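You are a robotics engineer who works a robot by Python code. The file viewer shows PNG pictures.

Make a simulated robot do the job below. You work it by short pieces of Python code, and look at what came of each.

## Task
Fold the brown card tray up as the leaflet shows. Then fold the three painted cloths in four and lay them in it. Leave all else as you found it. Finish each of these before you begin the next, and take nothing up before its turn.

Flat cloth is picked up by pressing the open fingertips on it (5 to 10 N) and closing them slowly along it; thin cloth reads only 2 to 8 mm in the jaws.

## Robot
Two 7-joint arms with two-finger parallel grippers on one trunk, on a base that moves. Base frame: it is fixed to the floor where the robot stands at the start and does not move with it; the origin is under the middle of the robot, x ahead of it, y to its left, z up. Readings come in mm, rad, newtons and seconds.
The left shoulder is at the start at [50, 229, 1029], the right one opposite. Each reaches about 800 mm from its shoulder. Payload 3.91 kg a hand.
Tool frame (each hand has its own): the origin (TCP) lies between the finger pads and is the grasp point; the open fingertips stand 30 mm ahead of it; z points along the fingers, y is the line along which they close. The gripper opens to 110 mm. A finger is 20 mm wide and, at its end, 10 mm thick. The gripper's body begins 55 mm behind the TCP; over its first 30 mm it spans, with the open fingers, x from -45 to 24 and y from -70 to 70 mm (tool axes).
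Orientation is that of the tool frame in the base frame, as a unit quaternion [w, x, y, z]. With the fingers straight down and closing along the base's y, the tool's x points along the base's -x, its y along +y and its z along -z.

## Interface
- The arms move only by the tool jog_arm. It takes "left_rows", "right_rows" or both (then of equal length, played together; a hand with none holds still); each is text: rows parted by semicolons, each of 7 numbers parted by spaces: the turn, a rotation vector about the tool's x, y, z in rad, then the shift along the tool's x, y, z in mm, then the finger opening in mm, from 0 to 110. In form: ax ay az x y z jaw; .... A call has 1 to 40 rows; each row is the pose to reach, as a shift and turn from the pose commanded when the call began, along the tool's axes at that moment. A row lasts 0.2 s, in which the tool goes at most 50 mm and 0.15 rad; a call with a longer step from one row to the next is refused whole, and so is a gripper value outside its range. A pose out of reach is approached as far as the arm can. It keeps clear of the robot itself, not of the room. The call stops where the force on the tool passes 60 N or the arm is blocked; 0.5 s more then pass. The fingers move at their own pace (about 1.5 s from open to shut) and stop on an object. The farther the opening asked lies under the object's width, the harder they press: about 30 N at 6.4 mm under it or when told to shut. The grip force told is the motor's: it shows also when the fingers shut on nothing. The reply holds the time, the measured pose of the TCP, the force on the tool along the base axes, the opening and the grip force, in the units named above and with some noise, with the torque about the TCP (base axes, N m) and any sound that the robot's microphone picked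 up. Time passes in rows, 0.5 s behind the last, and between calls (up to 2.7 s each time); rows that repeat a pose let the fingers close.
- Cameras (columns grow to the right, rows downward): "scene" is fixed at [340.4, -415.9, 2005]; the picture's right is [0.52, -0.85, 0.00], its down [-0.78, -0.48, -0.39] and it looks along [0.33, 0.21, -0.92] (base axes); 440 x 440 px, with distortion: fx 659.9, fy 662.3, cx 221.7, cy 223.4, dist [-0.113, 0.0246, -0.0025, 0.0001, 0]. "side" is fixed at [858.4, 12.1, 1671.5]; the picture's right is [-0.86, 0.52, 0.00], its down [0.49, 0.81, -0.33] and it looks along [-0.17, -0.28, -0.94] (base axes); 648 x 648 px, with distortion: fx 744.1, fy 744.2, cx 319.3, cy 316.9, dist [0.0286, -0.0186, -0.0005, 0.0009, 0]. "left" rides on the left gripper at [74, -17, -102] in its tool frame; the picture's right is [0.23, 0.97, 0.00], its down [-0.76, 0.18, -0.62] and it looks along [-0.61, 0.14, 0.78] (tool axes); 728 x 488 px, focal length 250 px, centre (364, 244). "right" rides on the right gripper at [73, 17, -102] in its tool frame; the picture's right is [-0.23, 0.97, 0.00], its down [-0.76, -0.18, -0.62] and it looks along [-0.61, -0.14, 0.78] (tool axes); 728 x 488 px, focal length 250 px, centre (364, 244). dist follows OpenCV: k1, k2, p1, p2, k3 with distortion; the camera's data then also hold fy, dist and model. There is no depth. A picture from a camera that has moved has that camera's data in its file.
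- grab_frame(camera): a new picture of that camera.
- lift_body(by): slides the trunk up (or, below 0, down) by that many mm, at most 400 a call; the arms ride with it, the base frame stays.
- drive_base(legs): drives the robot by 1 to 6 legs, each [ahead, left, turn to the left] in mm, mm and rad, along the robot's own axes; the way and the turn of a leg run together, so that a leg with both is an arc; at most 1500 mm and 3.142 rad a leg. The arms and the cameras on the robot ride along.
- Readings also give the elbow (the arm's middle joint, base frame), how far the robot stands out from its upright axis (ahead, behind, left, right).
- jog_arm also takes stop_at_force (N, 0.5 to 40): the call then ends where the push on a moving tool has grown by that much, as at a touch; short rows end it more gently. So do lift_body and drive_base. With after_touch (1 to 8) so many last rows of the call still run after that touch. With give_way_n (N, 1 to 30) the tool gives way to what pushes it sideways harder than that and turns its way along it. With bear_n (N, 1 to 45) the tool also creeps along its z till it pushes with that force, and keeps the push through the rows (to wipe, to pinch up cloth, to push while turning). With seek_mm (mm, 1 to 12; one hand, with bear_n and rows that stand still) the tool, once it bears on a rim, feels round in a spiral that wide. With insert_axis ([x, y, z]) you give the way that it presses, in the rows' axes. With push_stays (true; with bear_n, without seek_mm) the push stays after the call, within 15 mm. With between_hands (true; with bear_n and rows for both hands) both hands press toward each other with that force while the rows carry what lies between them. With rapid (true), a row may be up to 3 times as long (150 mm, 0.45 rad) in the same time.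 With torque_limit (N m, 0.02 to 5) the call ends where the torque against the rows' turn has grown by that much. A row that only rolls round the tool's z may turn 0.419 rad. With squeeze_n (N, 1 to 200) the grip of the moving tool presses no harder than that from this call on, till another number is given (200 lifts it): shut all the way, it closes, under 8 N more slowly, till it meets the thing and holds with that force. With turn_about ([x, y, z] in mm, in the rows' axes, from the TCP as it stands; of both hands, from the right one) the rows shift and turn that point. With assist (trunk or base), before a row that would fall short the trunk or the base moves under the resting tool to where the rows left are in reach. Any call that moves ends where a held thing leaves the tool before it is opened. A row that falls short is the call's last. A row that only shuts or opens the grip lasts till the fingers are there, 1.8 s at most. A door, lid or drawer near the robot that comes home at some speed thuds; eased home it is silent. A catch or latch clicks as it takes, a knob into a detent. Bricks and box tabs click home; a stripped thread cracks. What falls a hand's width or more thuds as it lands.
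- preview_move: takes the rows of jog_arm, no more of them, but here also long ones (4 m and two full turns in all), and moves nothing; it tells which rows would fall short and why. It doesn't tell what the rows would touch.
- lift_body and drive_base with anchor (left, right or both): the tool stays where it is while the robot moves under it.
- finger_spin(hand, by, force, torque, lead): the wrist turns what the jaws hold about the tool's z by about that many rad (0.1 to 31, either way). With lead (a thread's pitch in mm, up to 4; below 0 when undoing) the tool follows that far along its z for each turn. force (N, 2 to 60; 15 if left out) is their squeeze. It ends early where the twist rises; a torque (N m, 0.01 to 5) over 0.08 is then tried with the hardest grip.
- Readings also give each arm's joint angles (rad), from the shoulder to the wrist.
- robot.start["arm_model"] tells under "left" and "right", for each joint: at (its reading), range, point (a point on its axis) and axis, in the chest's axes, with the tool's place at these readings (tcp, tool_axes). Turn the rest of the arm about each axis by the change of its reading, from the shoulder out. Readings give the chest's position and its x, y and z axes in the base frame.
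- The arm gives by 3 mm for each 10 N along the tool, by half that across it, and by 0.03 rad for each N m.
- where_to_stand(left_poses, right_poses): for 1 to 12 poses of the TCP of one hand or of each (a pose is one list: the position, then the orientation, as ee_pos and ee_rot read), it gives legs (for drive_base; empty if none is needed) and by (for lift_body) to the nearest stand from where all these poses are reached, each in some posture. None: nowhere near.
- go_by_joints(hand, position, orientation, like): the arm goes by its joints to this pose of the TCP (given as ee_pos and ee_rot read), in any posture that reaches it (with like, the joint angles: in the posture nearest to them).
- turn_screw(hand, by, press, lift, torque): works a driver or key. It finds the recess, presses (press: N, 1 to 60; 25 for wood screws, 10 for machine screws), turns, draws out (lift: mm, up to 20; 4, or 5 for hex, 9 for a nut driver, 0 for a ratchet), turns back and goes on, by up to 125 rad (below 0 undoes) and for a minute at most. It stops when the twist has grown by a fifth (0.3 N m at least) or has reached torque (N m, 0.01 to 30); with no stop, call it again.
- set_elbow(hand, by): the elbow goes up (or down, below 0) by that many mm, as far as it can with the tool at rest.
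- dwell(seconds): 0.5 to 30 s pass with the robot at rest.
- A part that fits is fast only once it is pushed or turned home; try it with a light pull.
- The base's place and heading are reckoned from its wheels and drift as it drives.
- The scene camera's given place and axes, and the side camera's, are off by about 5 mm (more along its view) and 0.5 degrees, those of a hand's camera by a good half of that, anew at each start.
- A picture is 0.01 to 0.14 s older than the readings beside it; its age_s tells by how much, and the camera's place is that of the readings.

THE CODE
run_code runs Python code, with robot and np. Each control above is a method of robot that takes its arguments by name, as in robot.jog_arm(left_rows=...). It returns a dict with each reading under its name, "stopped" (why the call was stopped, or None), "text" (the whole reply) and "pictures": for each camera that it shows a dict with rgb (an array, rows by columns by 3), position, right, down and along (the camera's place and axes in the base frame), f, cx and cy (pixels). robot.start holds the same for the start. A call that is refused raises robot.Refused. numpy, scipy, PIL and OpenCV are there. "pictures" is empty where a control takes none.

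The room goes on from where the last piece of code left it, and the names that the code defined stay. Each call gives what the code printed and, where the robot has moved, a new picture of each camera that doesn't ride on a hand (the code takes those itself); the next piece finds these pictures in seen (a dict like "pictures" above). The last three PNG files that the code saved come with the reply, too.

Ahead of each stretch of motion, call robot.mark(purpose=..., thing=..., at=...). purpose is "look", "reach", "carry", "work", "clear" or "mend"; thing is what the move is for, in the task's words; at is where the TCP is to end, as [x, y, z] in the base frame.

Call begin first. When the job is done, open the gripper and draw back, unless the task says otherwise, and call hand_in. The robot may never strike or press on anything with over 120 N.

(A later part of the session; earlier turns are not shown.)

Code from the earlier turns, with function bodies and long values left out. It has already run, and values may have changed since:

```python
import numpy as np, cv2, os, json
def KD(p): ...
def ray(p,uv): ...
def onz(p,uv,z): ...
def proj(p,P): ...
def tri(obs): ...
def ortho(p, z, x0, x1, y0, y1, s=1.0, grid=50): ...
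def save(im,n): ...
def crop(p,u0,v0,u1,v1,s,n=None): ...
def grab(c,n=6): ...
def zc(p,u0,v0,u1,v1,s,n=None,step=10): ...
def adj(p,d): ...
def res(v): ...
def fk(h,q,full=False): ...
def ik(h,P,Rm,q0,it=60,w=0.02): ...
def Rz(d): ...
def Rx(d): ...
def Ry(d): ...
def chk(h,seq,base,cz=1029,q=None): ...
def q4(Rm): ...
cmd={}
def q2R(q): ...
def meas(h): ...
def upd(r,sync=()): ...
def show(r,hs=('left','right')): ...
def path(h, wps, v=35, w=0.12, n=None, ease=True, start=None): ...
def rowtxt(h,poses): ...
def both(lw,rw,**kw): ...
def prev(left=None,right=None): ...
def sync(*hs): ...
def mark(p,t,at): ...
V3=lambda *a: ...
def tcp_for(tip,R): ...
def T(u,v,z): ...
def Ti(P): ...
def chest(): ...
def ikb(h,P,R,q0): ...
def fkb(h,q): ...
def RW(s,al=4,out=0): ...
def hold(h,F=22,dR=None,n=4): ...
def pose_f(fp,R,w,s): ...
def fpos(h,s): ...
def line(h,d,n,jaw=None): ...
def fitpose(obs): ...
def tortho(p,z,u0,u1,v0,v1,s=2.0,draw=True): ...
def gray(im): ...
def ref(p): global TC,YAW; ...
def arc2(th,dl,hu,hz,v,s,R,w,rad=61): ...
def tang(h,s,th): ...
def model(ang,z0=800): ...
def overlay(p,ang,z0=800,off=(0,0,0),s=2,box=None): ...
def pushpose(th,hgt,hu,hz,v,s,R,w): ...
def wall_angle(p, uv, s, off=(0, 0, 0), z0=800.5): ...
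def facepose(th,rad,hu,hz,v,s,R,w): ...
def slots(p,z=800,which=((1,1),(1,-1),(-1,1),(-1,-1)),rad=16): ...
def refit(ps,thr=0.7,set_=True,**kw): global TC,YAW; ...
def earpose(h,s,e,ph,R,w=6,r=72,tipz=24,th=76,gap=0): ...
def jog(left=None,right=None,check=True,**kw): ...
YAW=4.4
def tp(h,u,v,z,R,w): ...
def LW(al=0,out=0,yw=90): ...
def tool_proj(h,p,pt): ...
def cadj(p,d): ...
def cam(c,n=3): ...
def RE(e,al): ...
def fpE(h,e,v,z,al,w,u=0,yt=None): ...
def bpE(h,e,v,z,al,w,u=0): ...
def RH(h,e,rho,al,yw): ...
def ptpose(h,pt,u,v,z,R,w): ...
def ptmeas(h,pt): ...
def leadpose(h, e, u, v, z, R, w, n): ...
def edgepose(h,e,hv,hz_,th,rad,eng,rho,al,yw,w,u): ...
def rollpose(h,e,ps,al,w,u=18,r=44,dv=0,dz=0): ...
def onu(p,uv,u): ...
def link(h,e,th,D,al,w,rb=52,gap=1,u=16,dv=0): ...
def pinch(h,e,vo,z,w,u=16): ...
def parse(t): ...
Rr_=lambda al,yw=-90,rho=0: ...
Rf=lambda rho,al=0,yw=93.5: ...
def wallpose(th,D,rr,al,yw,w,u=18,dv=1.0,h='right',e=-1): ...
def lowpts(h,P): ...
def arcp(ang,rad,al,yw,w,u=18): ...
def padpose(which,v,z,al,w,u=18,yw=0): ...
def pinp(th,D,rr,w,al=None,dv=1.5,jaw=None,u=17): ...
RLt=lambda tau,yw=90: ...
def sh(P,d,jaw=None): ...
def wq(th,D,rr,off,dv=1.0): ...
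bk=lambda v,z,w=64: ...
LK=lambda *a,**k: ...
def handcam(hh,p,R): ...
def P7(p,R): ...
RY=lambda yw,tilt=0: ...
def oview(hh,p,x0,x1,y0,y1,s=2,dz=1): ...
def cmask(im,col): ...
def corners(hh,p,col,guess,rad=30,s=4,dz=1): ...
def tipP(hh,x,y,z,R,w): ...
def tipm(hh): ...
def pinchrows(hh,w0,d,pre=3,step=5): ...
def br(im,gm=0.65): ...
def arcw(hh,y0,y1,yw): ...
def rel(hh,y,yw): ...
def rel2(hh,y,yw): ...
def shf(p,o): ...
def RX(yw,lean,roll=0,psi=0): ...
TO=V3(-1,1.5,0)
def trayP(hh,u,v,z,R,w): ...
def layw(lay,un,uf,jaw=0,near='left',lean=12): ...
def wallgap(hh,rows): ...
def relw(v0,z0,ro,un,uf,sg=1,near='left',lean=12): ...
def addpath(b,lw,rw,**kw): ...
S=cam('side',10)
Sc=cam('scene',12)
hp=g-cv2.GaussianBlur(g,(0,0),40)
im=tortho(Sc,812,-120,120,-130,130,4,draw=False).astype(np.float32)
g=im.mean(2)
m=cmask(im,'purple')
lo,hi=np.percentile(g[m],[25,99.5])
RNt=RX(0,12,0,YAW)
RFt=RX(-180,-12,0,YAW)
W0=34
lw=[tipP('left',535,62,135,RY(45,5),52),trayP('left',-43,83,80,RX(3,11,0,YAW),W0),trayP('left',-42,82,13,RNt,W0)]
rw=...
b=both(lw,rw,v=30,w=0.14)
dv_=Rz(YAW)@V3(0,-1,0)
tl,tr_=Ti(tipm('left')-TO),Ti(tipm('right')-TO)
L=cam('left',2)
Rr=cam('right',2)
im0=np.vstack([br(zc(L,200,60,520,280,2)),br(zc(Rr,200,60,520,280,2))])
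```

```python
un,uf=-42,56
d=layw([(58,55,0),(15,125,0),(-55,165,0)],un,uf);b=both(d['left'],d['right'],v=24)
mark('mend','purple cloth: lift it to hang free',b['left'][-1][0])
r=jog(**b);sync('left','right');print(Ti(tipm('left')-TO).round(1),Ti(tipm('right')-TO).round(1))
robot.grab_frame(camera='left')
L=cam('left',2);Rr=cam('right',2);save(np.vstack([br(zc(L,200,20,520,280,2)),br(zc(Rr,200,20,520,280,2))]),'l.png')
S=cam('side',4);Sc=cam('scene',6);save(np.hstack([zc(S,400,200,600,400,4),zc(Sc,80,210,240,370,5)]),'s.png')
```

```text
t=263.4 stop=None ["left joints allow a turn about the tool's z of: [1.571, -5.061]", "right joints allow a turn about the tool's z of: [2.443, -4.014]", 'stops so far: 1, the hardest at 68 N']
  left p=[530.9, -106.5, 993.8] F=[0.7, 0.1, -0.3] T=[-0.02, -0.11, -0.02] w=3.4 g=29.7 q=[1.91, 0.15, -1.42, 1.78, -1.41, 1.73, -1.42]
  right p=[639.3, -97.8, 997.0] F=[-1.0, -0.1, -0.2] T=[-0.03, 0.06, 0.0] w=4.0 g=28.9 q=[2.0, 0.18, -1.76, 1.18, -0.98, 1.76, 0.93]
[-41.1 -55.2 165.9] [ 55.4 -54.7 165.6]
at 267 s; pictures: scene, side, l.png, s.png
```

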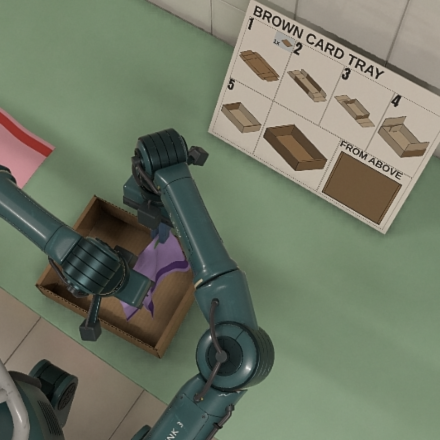

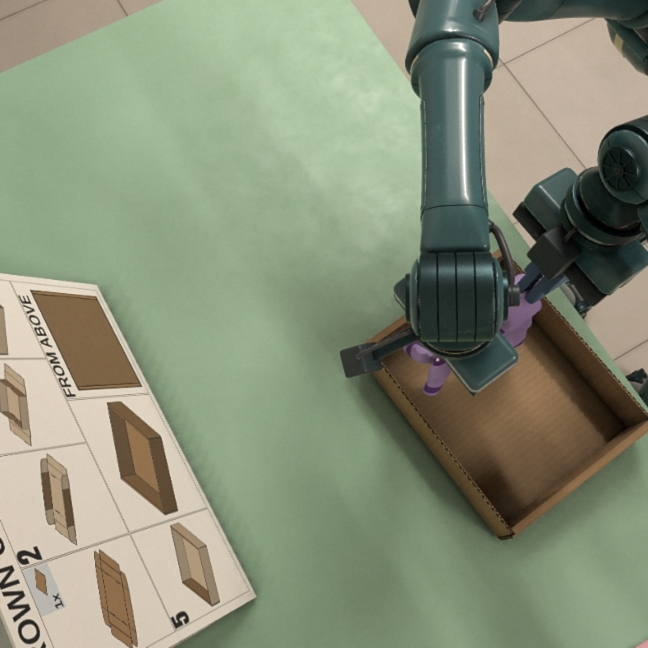

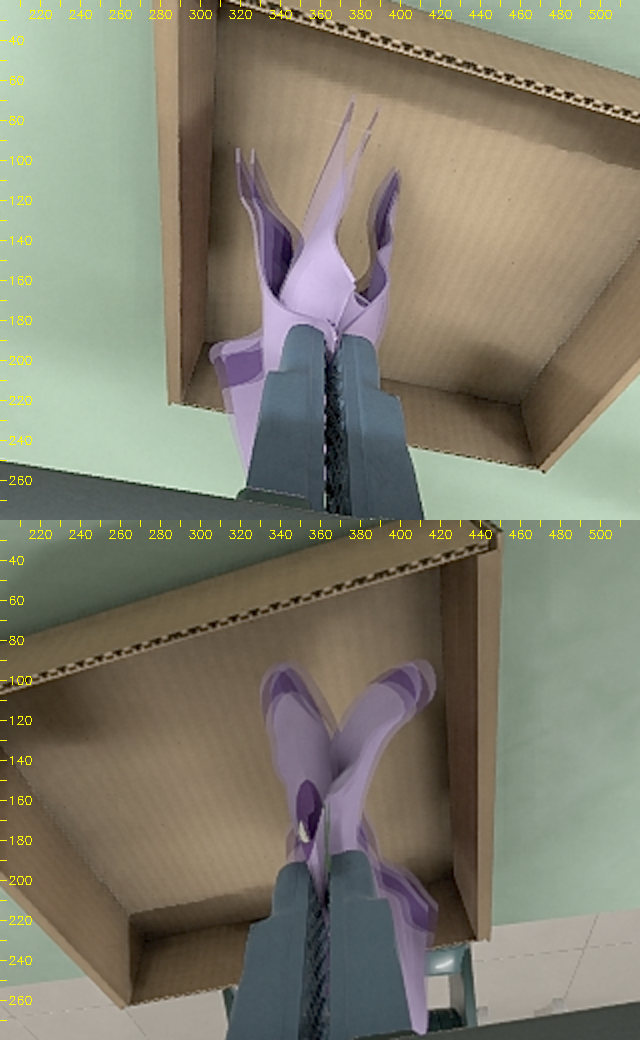

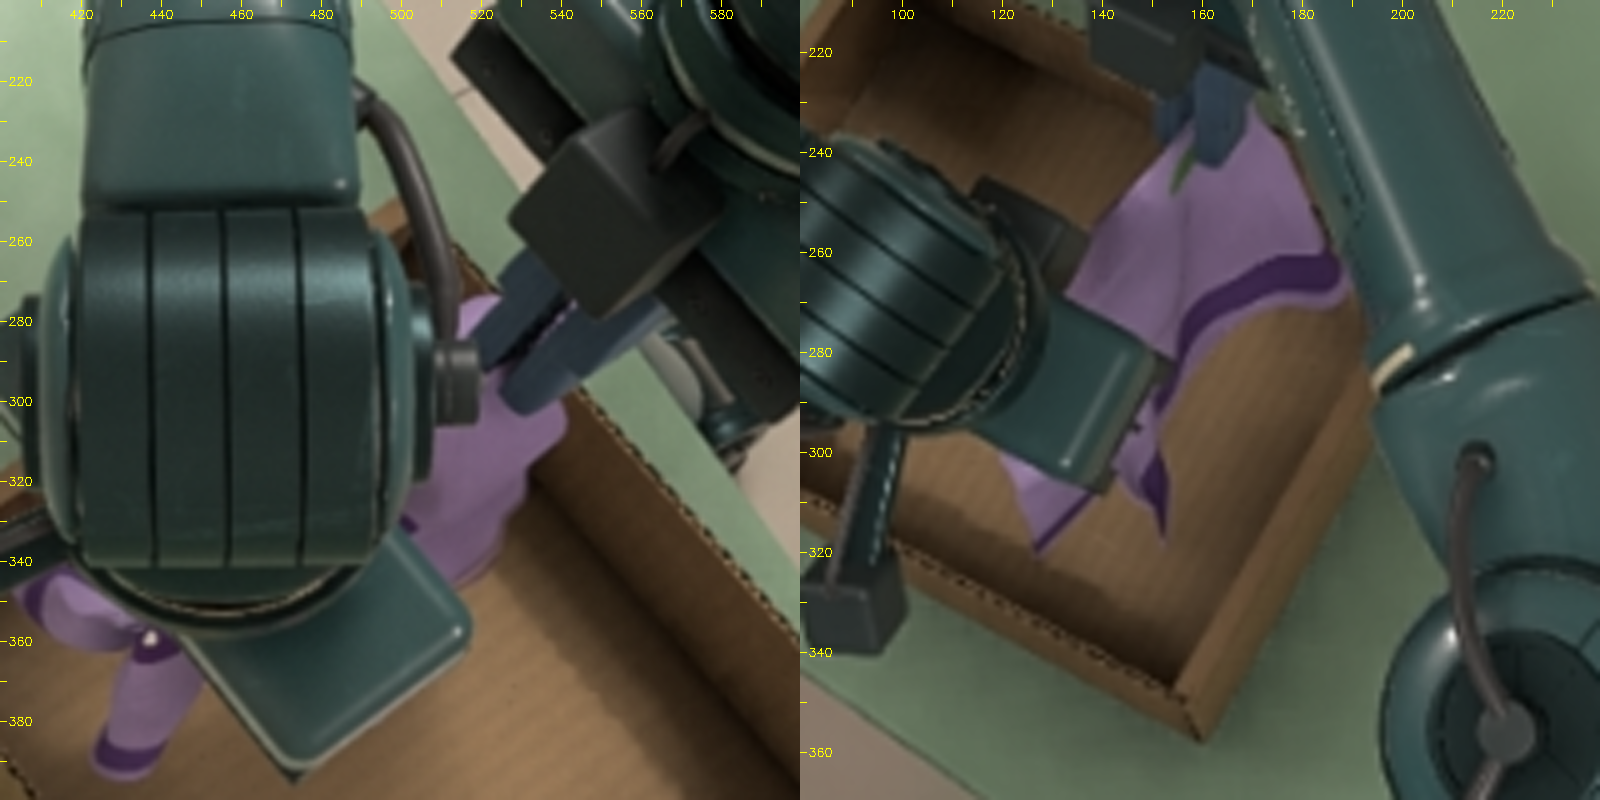

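```python
Lq=shf(L,TO+V3(0,0,1));Rq=shf(Rr,TO+V3(0,0,4.5))
for k,o in[('far +v',[(S,(431,393.5)),(Rq,(340,92))]),('far -v',[(Sc,(189,265)),(Rq,(412,93))]),('near inner -v',[(Sc,(127,320)),(Lq,(375,72))]),('near outer -v',[(Sc,(152.5,319)),(Lq,(322,96))]),('near outer +v',[(S,(515,346)),(Lq,(398,104))])]:
    X,e=tri(o);print(k,(Ti(X)-[0,0,800]).round(1),e)
```

```text
far +v [ 68.6 -43.2  21. ] [1.9, 1.9]
far -v [  66.5 -101.    54.7] [1.3, 1.3]
near inner -v [-82.4 -59.   81.7] [0.7, 0.7]
near outer -v [-56.4 -94.3  70.8] [0.9, 0.9]
near outer +v [-48.2 -29.8  27.3] [0.8, 0.8]
at 267 s; pictures: none, as the robot has not moved
```

```python
d=layw([(-88,153,0),(-84,136,4),(-40,112,10),(15,80,13),(52,46,13),(72,19,11)],un,uf);b=both(d['left'],d['right'],v=18)
print(wallgap('left',b['left']),wallgap('right',b['right']))
mark('carry','purple cloth: lay it in the tray',b['left'][-1][0])
r=jog(**b);print(Ti(tipm('left')-TO).round(1),Ti(tipm('right')-TO).round(1))
L=cam('left',2);Rr=cam('right',2);save(np.vstack([br(zc(L,130,60,450,280,3)),br(zc(Rr,280,80,600,300,3))]),'l.png')
S=cam('side',4);save(br(zc(S,390,280,630,520,4)),'s.png')
```

```text
21.8 21.8
t=270.2 stop=None ["left joints allow a turn about the tool's z of: [1.571, -4.538]", "right joints allow a turn about the tool's z of: [2.094, -4.014]", 'stops so far: 1, the hardest at 68 N']
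  left p=[519.5, 25.8, 847.9] F=[2.0, 0.3, 0.1] T=[0.01, -0.08, 0.0] w=3.4 g=30.5 q=[1.59, 0.75, -1.59, 2.31, -1.78, 1.38, -1.47]
  right p=[630.7, 33.5, 851.3] F=[-2.0, -0.3, 0.0] T=[0.02, 0.07, -0.03] w=4.0 g=28.4 q=[1.73, -0.36, -1.93, 0.71, -1.1, 1.7, 0.96]
[-42.6  71.8  20.6] [56.3 71.4 20.5]
at 270 s; pictures: scene, side, l.png, s.png
```

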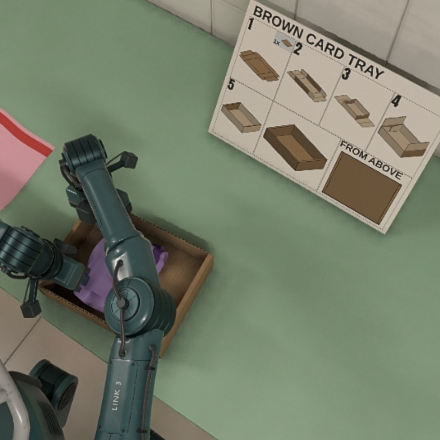

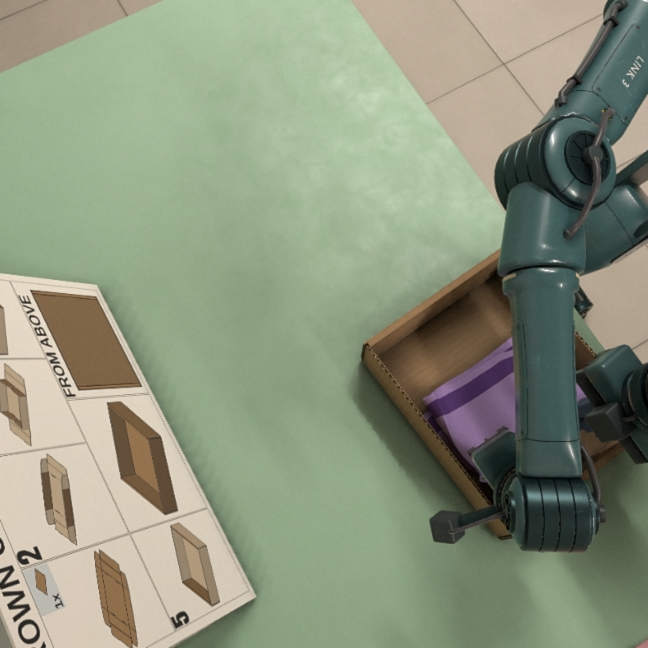

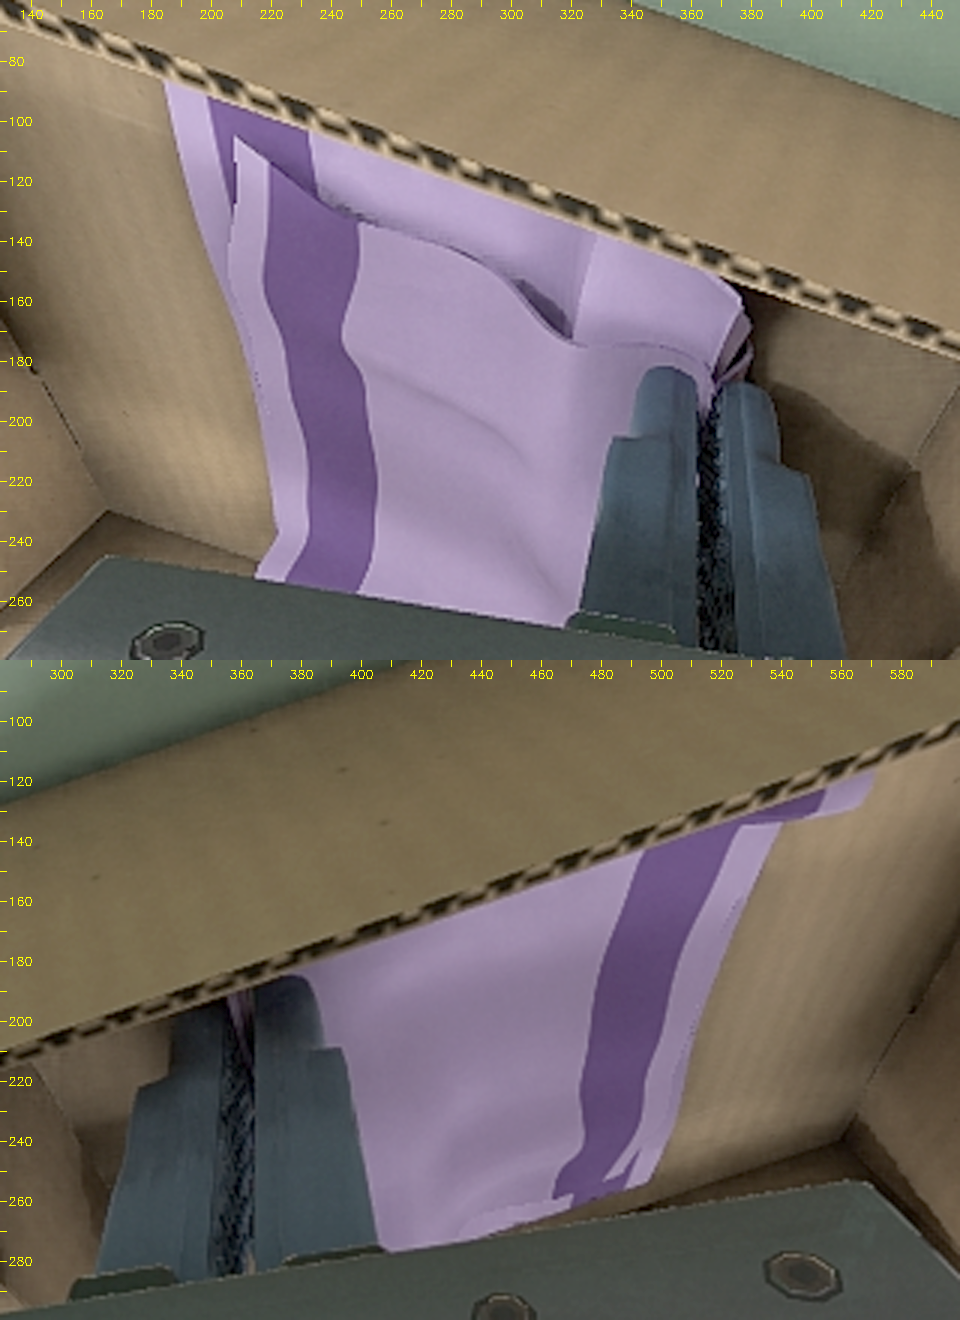

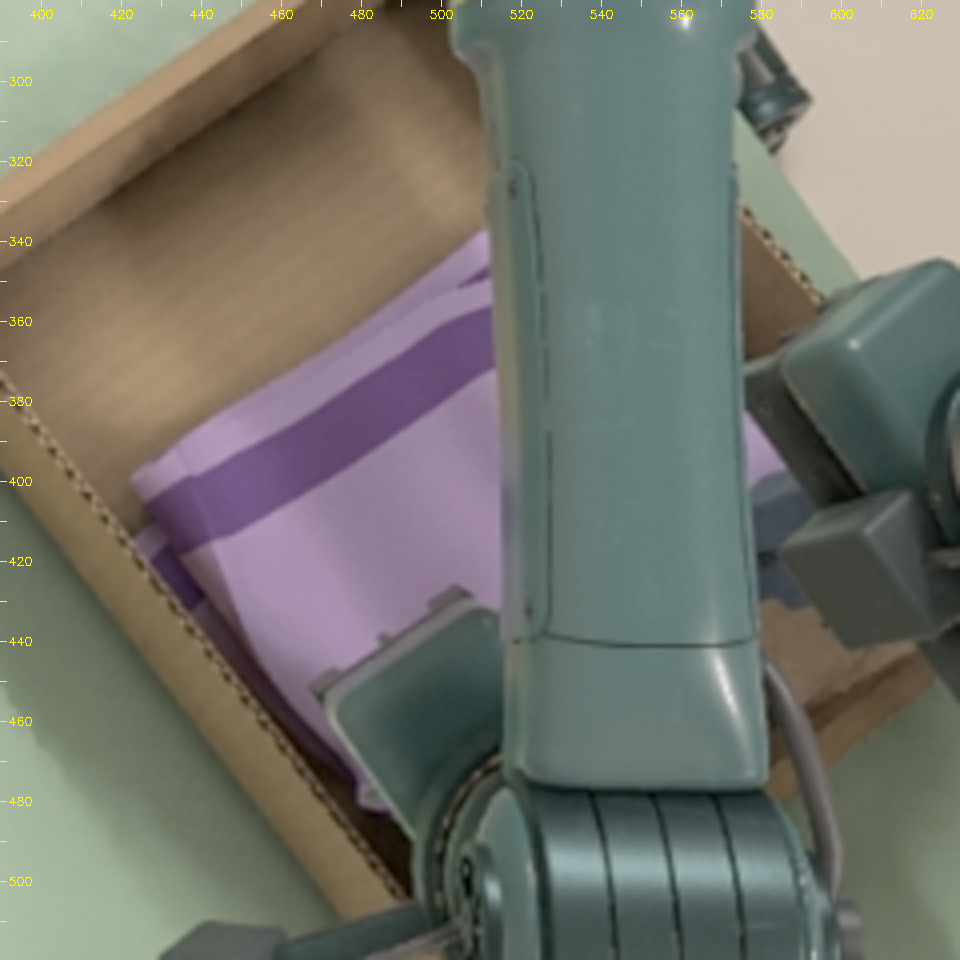

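```python
b=relw(72,18,11,un,uf)
lw=[trayP('left',-53,88,105,RX(10,9,-3,YAW),44),tipP('left',540,70,140,RY(50,3),60),tipP('left',560,70,150,RY(90),70)]
rw=[trayP('right',62,55,105,RX(-178,-10,-1,YAW),44),tipP('right',620,-120,140,RY(-145,-4),60),tipP('right',560,-212,150,RY(-90),70)]
b=addpath(b,lw,rw,v=34,w=0.14)
mark('clear','purple cloth: let go and draw back',b['left'][-1][0])
r=jog(**b)
S=cam('side',10);Sc=cam('scene',12);L=cam('left',4)
save(br(zc(S,410,320,610,510,5)),'s.png');save(br(zc(Sc,60,210,180,330,8),0.55),'sc.png');save(br(zc(L,240,0,500,140,4)),'l.png')
```

```text
t=274.4 stop=None ["left joints allow a turn about the tool's z of: [2.618, -3.84]", "right joints allow a turn about the tool's z of: [3.84, -2.618]", 'stops so far: 1, the hardest at 68 N']
  left p=[559.2, 69.8, 977.9] F=[-0.5, -0.2, -0.1] T=[0.02, -0.06, -0.01] w=70.2 g=0.2 q=[1.91, 0.7, -1.53, 1.92, -1.23, 1.72, -0.32]
  right p=[560.1, -212.2, 982.3] F=[0.2, 0.0, 0.3] T=[-0.02, 0.01, -0.01] w=70.3 g=0.1 q=[1.96, 0.71, -1.58, 1.91, -1.2, 1.7, -0.35]
at 274 s; pictures: scene, side, s.png, sc.png, l.png
```

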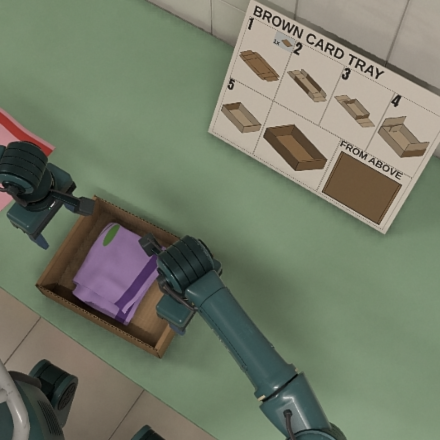

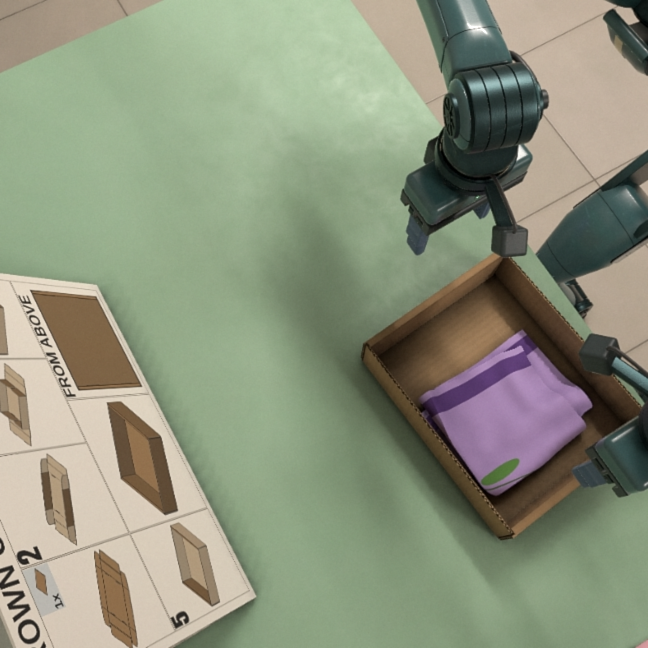

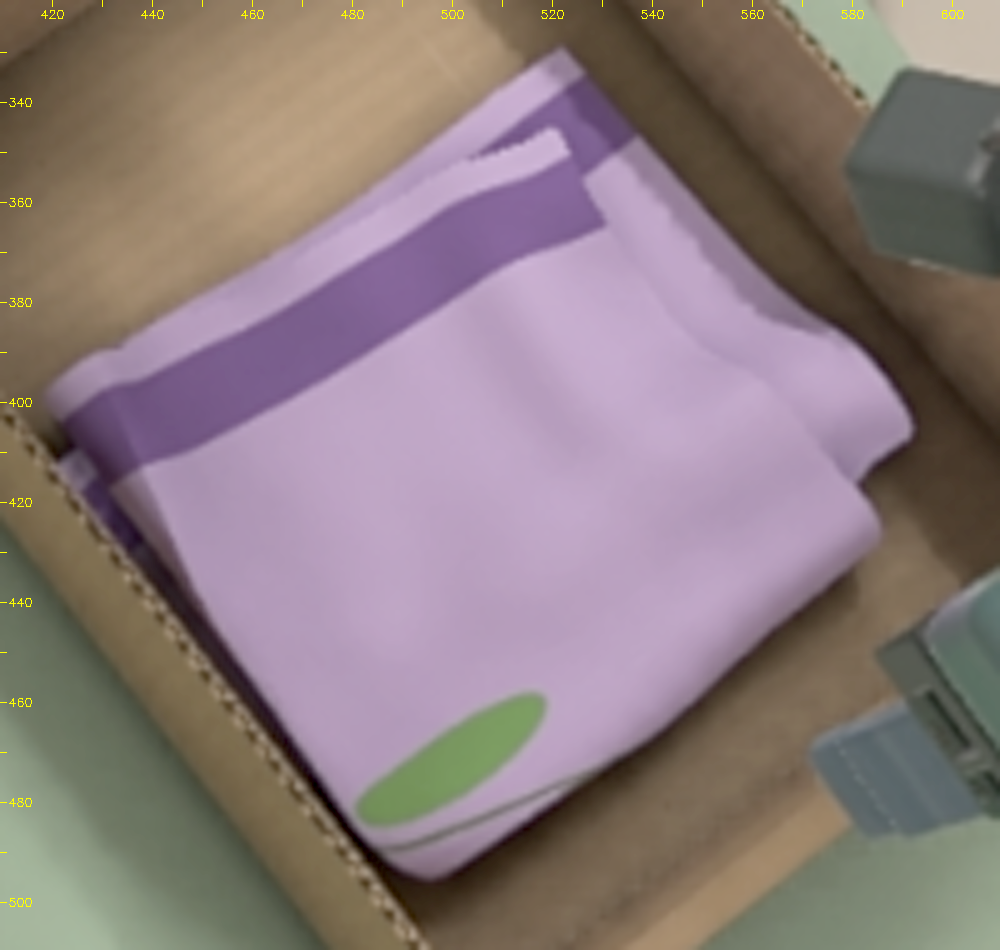

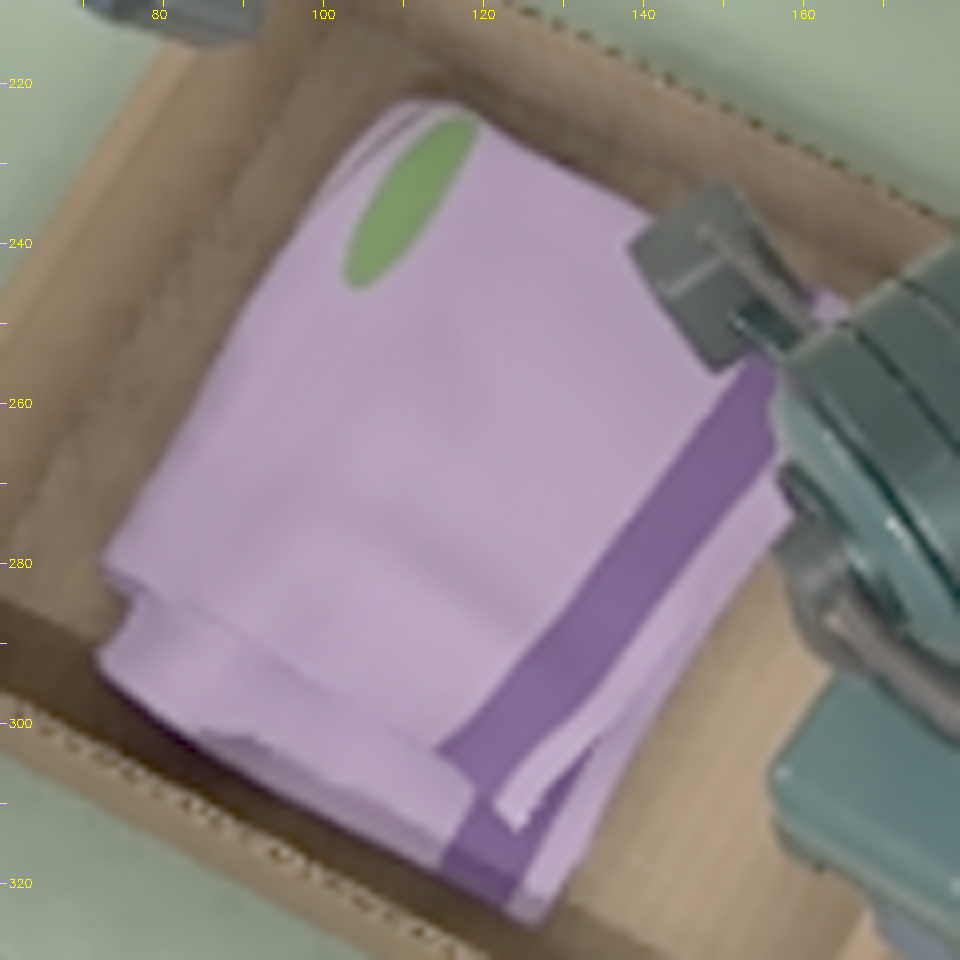

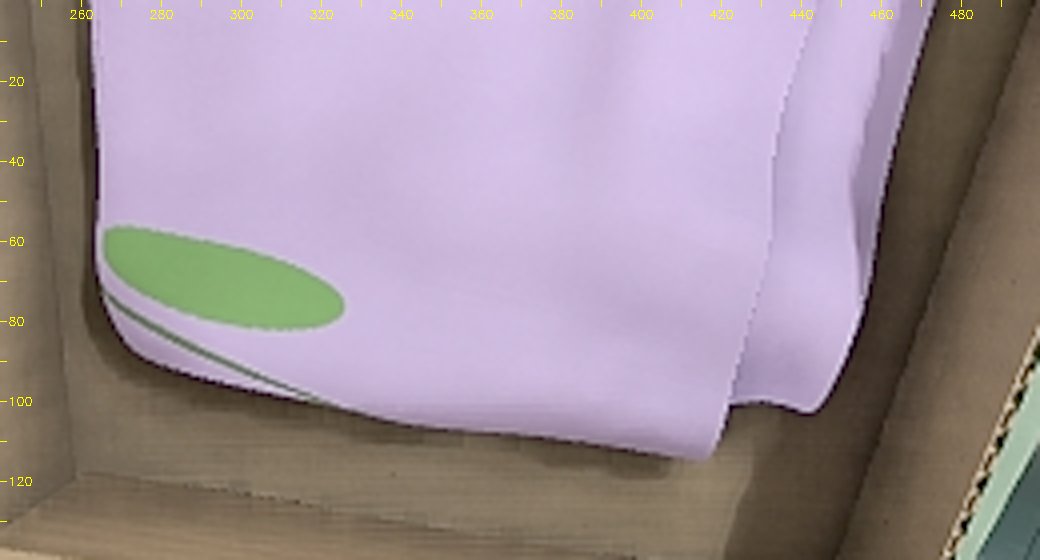

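```python
mark('reach','pink cloth: ends of its middle line',V3(560,558,978))
r=robot.drive_base(legs=[[0,490,0]]);upd(r,('left','right'));show(r);print(r['robot x, y, heading'],tipm('left'),tipm('right'))
L=cam('left',4);Rr=cam('right',4);save(np.vstack([L['rgb'],Rr['rgb']]),'l.png')
save(np.hstack([oview('left',L,420,800,400,700,2),oview('right',Rr,420,800,200,440,2)]),'r.png')
```

```text
t=279.0 stop=None ['stops so far: 1, the hardest at 68 N']
  left p=[560.4, 551.3, 977.7] F=[-0.6, -0.1, -0.3] T=[0.02, -0.06, -0.01] w=70.2 g=0.0 q=[1.91, 0.7, -1.53, 1.92, -1.23, 1.72, -0.32]
  right p=[562.4, 269.9, 982.1] F=[0.3, 0.1, 0.2] T=[-0.03, 0.04, 0.0] w=70.3 g=0.1 q=[1.96, 0.71, -1.58, 1.91, -1.2, 1.7, -0.34]
[163.5, 411.0, 0.007] [560.3 551.3 149.2] [562.2 269.8 150.1]
at 279 s; pictures: scene, side, l.png, r.png
```

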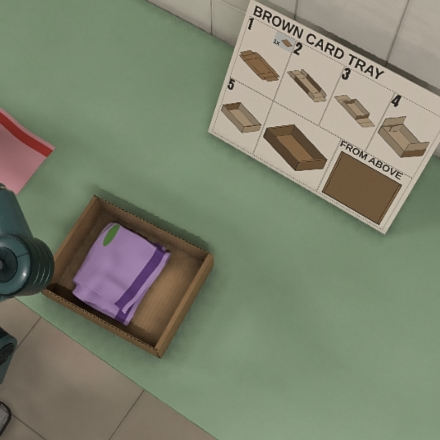

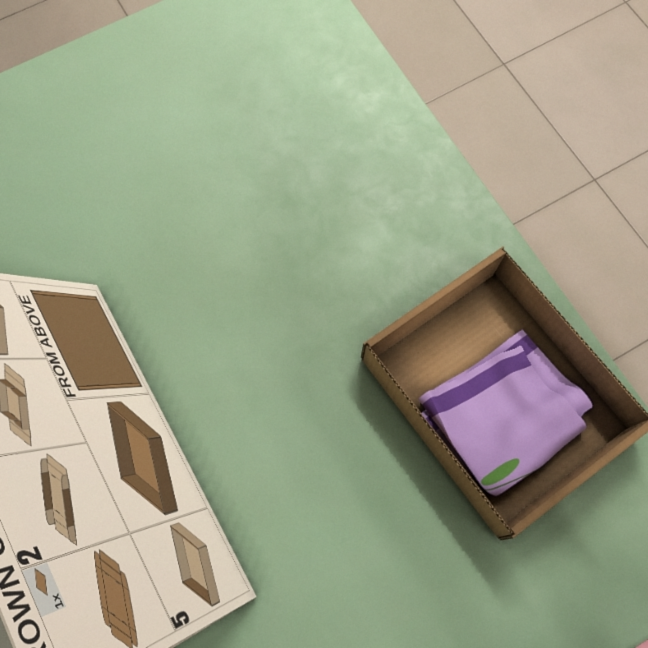

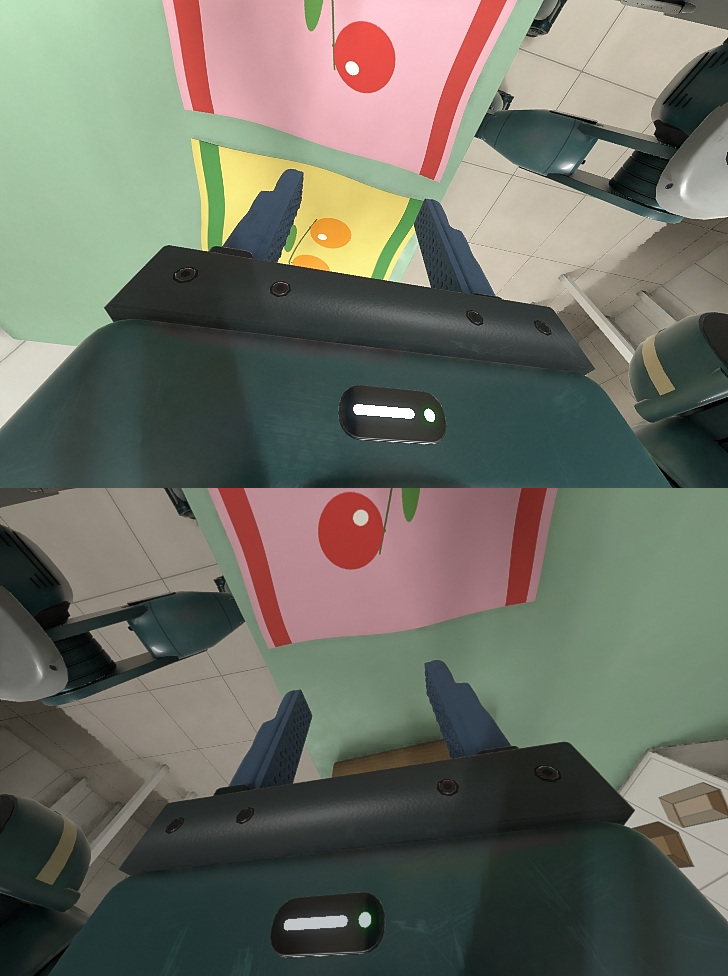

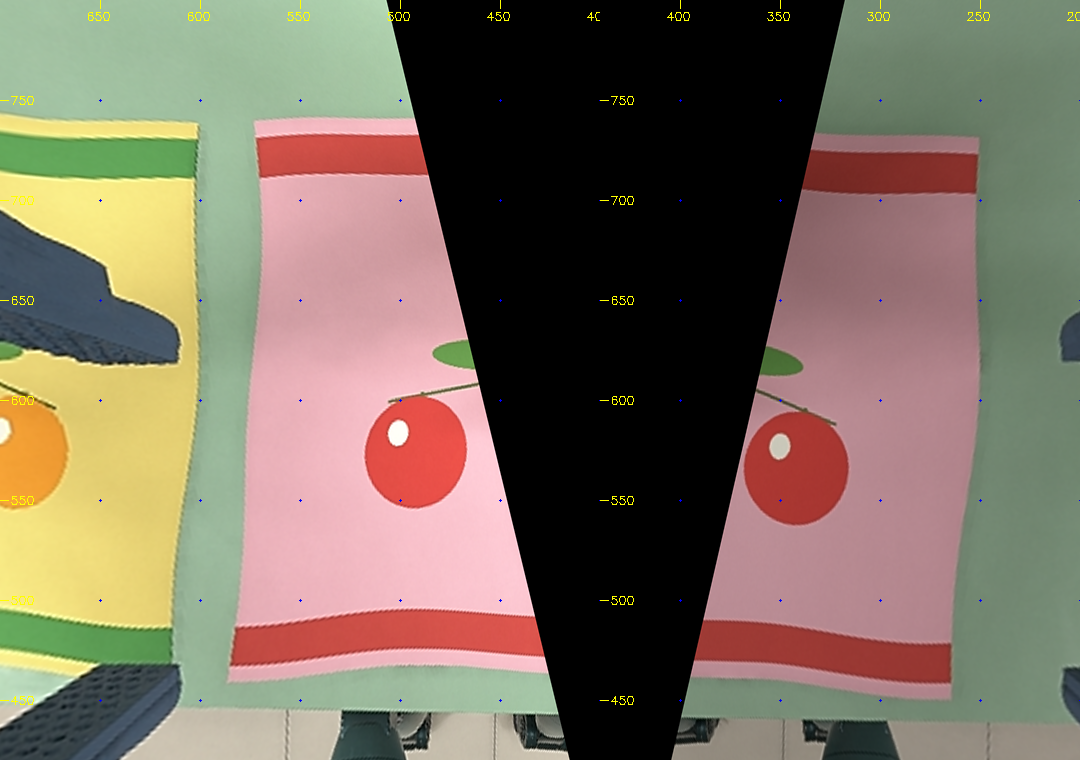

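```python
W0=70;ps=-1.8
Rl1=RY(90+ps);Rr1=RY(-90+ps)
lw=[tipP('left',592,556,50,Rl1,W0),tipP('left',596.5,558,4,Rl1,W0)];rw=[tipP('right',586,268,50,Rr1,W0),tipP('right',589,267,5,Rr1,W0)]
mark('reach','pink cloth: ends of its middle line',lw[-1][0])
r=jog(**both(lw,rw,v=32))
mark('work','pink cloth: pinch its middle line',cmd['left'][0])
r=jog(left=pinchrows('left',W0,(0,0,0),pre=3,step=7),right=pinchrows('right',W0,(0,0,0),pre=3,step=7),bear_n=7,squeeze_n=25)
print(tipm('left'),tipm('right'))
L=cam('left',2);Rr=cam('right',2);save(np.vstack([L['rgb'],Rr['rgb']]),'l.png')
```

```text
t=280.7 stop=None ["left joints allow a turn about the tool's z of: [2.443, -3.316]", "right joints allow a turn about the tool's z of: [3.316, -2.618]", 'stops so far: 1, the hardest at 68 N']
  left p=[596.5, 557.3, 832.2] F=[-0.8, -0.3, -0.2] T=[0.04, -0.08, 0.0] w=70.2 g=0.1 q=[1.64, 0.7, -1.68, 1.88, -1.54, 1.49, -0.42]
  right p=[589.2, 266.8, 837.1] F=[0.3, 0.0, 0.1] T=[-0.02, 0.04, -0.01] w=70.3 g=0.0 q=[1.71, 0.71, -1.76, 1.92, -1.51, 1.44, -0.34]
t=285.3 stop=None ["left joints allow a turn about the tool's z of: [2.443, -3.316]", "right joints allow a turn about the tool's z of: [3.316, -2.618]", 'stops so far: 1, the hardest at 68 N']
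  left p=[596.6, 556.3, 829.4] F=[-1.5, -2.5, 8.2] T=[0.03, 0.0, 0.04] w=2.8 g=30.0 q=[1.62, 0.7, -1.68, 1.88, -1.55, 1.48, -0.43]
  right p=[589.5, 267.2, 833.7] F=[1.4, 2.2, 7.0] T=[0.04, 0.02, 0.0] w=3.5 g=24.1 q=[1.7, 0.71, -1.75, 1.92, -1.51, 1.44, -0.34]
[596.6 556.1   0.9] [589.5 267.4   1.7]
at 285 s; pictures: scene, side, l.png
```

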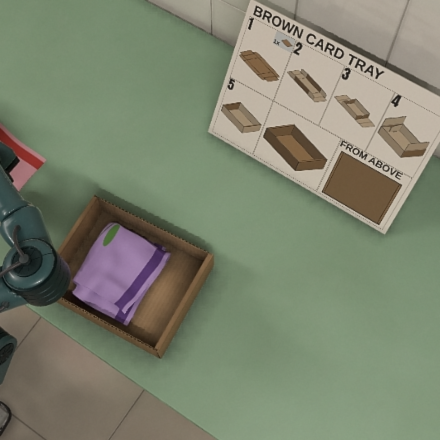

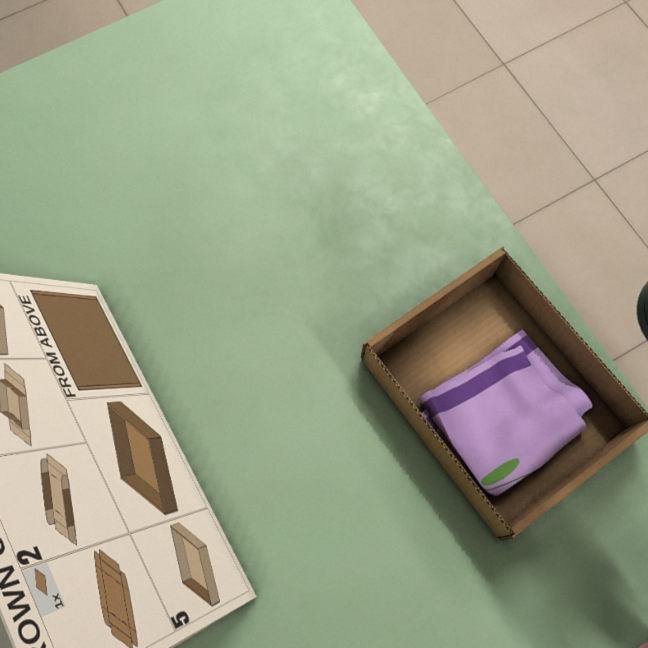

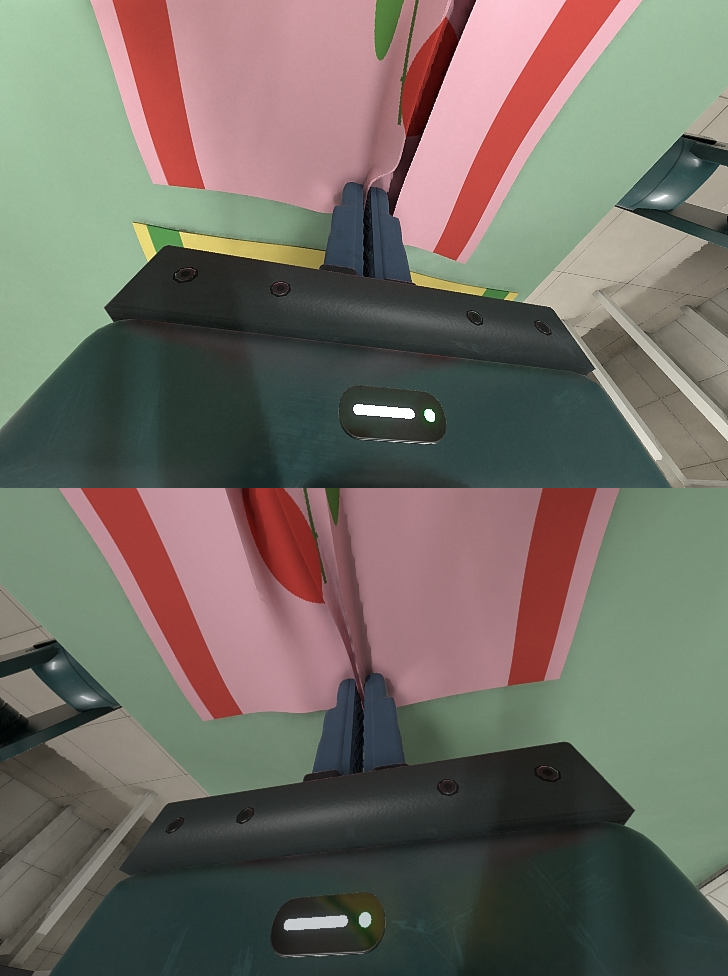

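```python
L=cam('left',4);Rr=cam('right',4)
save(np.hstack([oview('left',L,440,760,470,610,3),oview('right',Rr,440,760,220,360,3)]),'r.png')
save(np.vstack([zc(L,300,100,480,250,5),zc(Rr,280,100,460,250,5)]),'l.png')
```

```text
at 285 s; pictures: r.png, l.png
```

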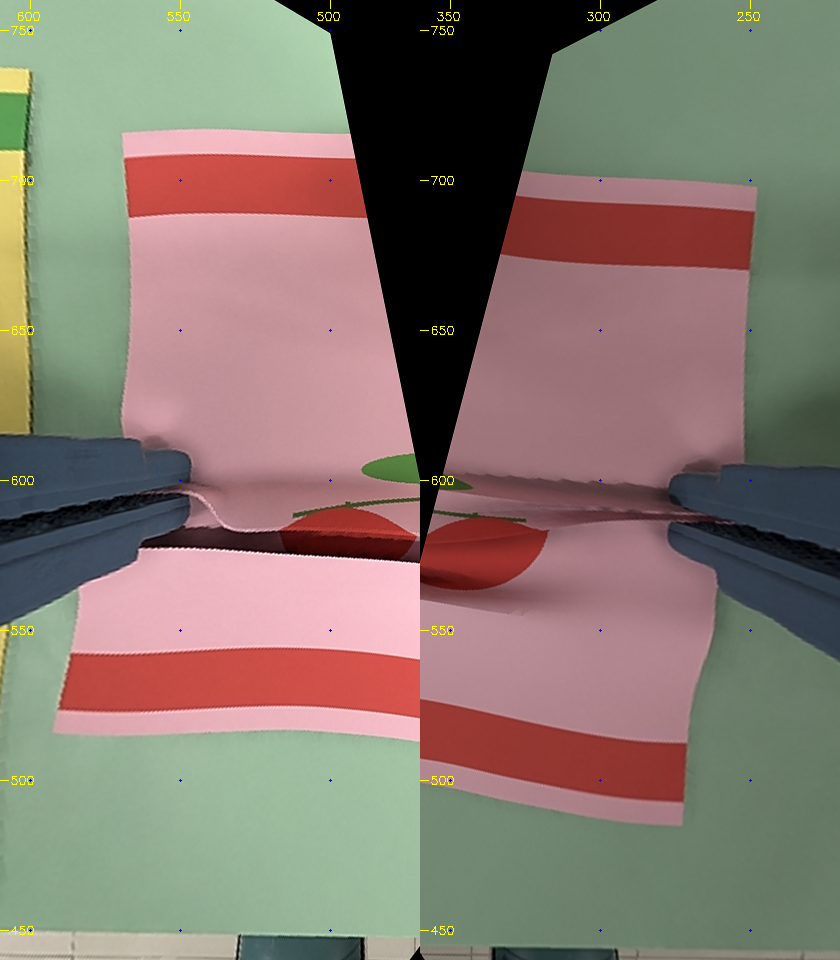

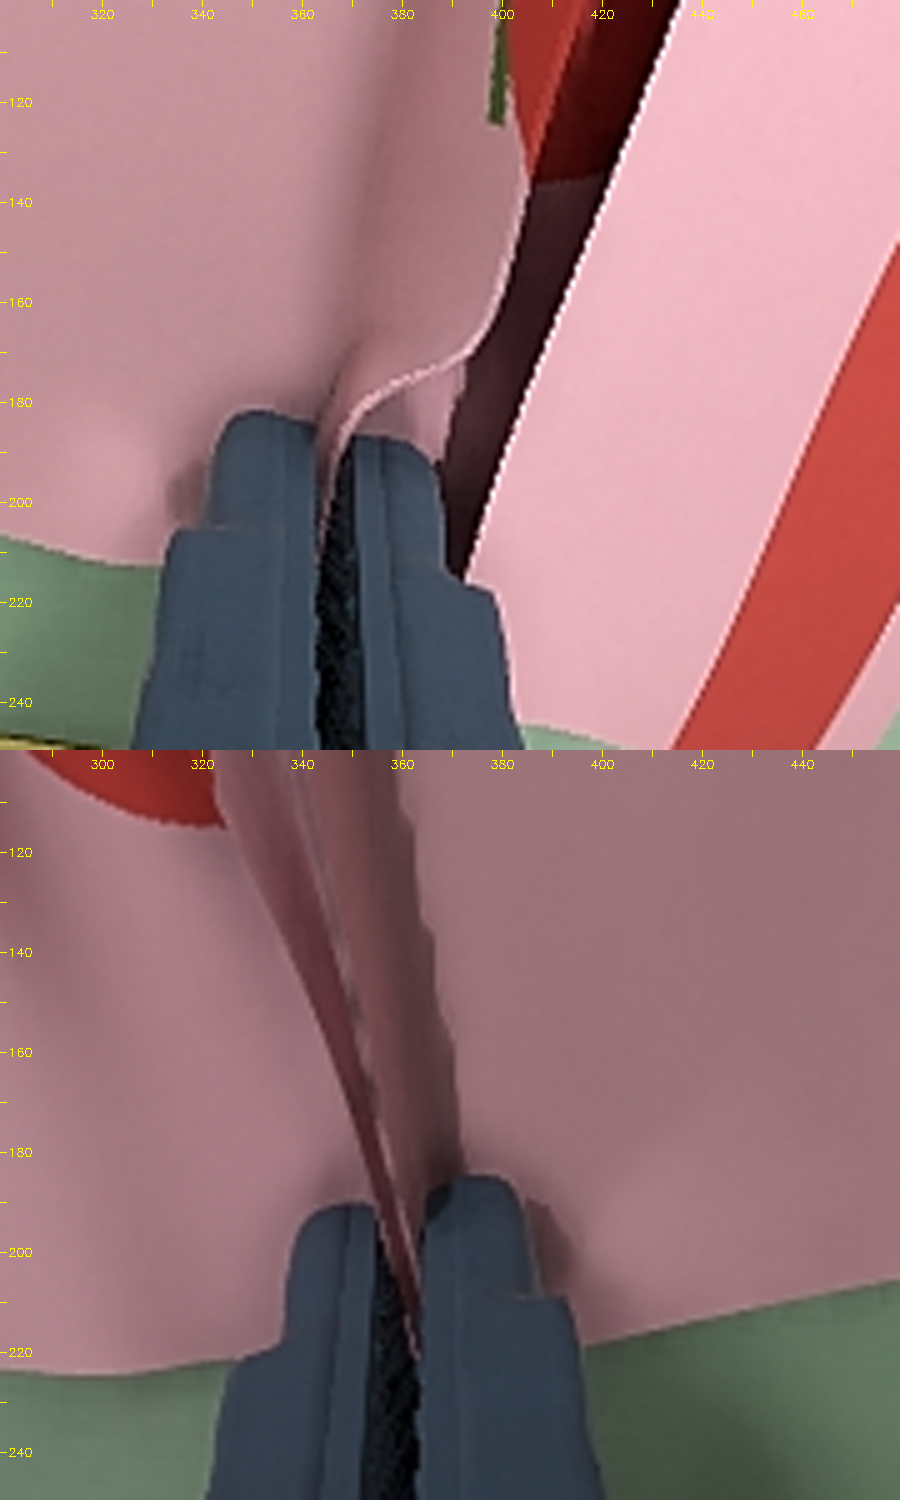

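```python
lw=[tipP('left',588,556,50,Rl1,0),tipP('left',552,556,115,RY(89),0),tipP('left',515,555.5,145,RY(90),0)]
rw=[tipP('right',582,267.5,50,Rr1,0),tipP('right',549,267.5,115,RY(-91),0),tipP('right',515,267.5,145,RY(-90),0)]
mark('work','pink cloth: first fold',lw[-1][0])
r=jog(**both(lw,rw,v=26));sync('left','right');print(tipm('left'),tipm('right'))
L=cam('left',1);Rr=cam('right',1);save(np.vstack([L['rgb'],Rr['rgb']]),'l.png')
```

```text
! right off by [-0.3  0.4 -3. ]
t=287.4 stop=None ["left joints allow a turn about the tool's z of: [2.793, -3.316]", "right joints allow a turn about the tool's z of: [3.665, -2.793]", 'stops so far: 1, the hardest at 68 N']
  left p=[514.8, 555.9, 970.6] F=[-0.6, -1.9, -0.4] T=[-0.05, -0.06, -0.02] w=2.6 g=30.3 q=[1.9, 0.76, -1.49, 2.1, -1.21, 1.72, -0.2]
  right p=[514.7, 267.9, 974.0] F=[0.2, 1.7, -0.2] T=[0.06, 0.03, -0.01] w=3.5 g=24.5 q=[1.97, 0.77, -1.56, 2.1, -1.17, 1.68, -0.21]
[514.8 556.2 142.1] [514.6 267.8 142. ]
at 288 s; pictures: scene, side, l.png
```

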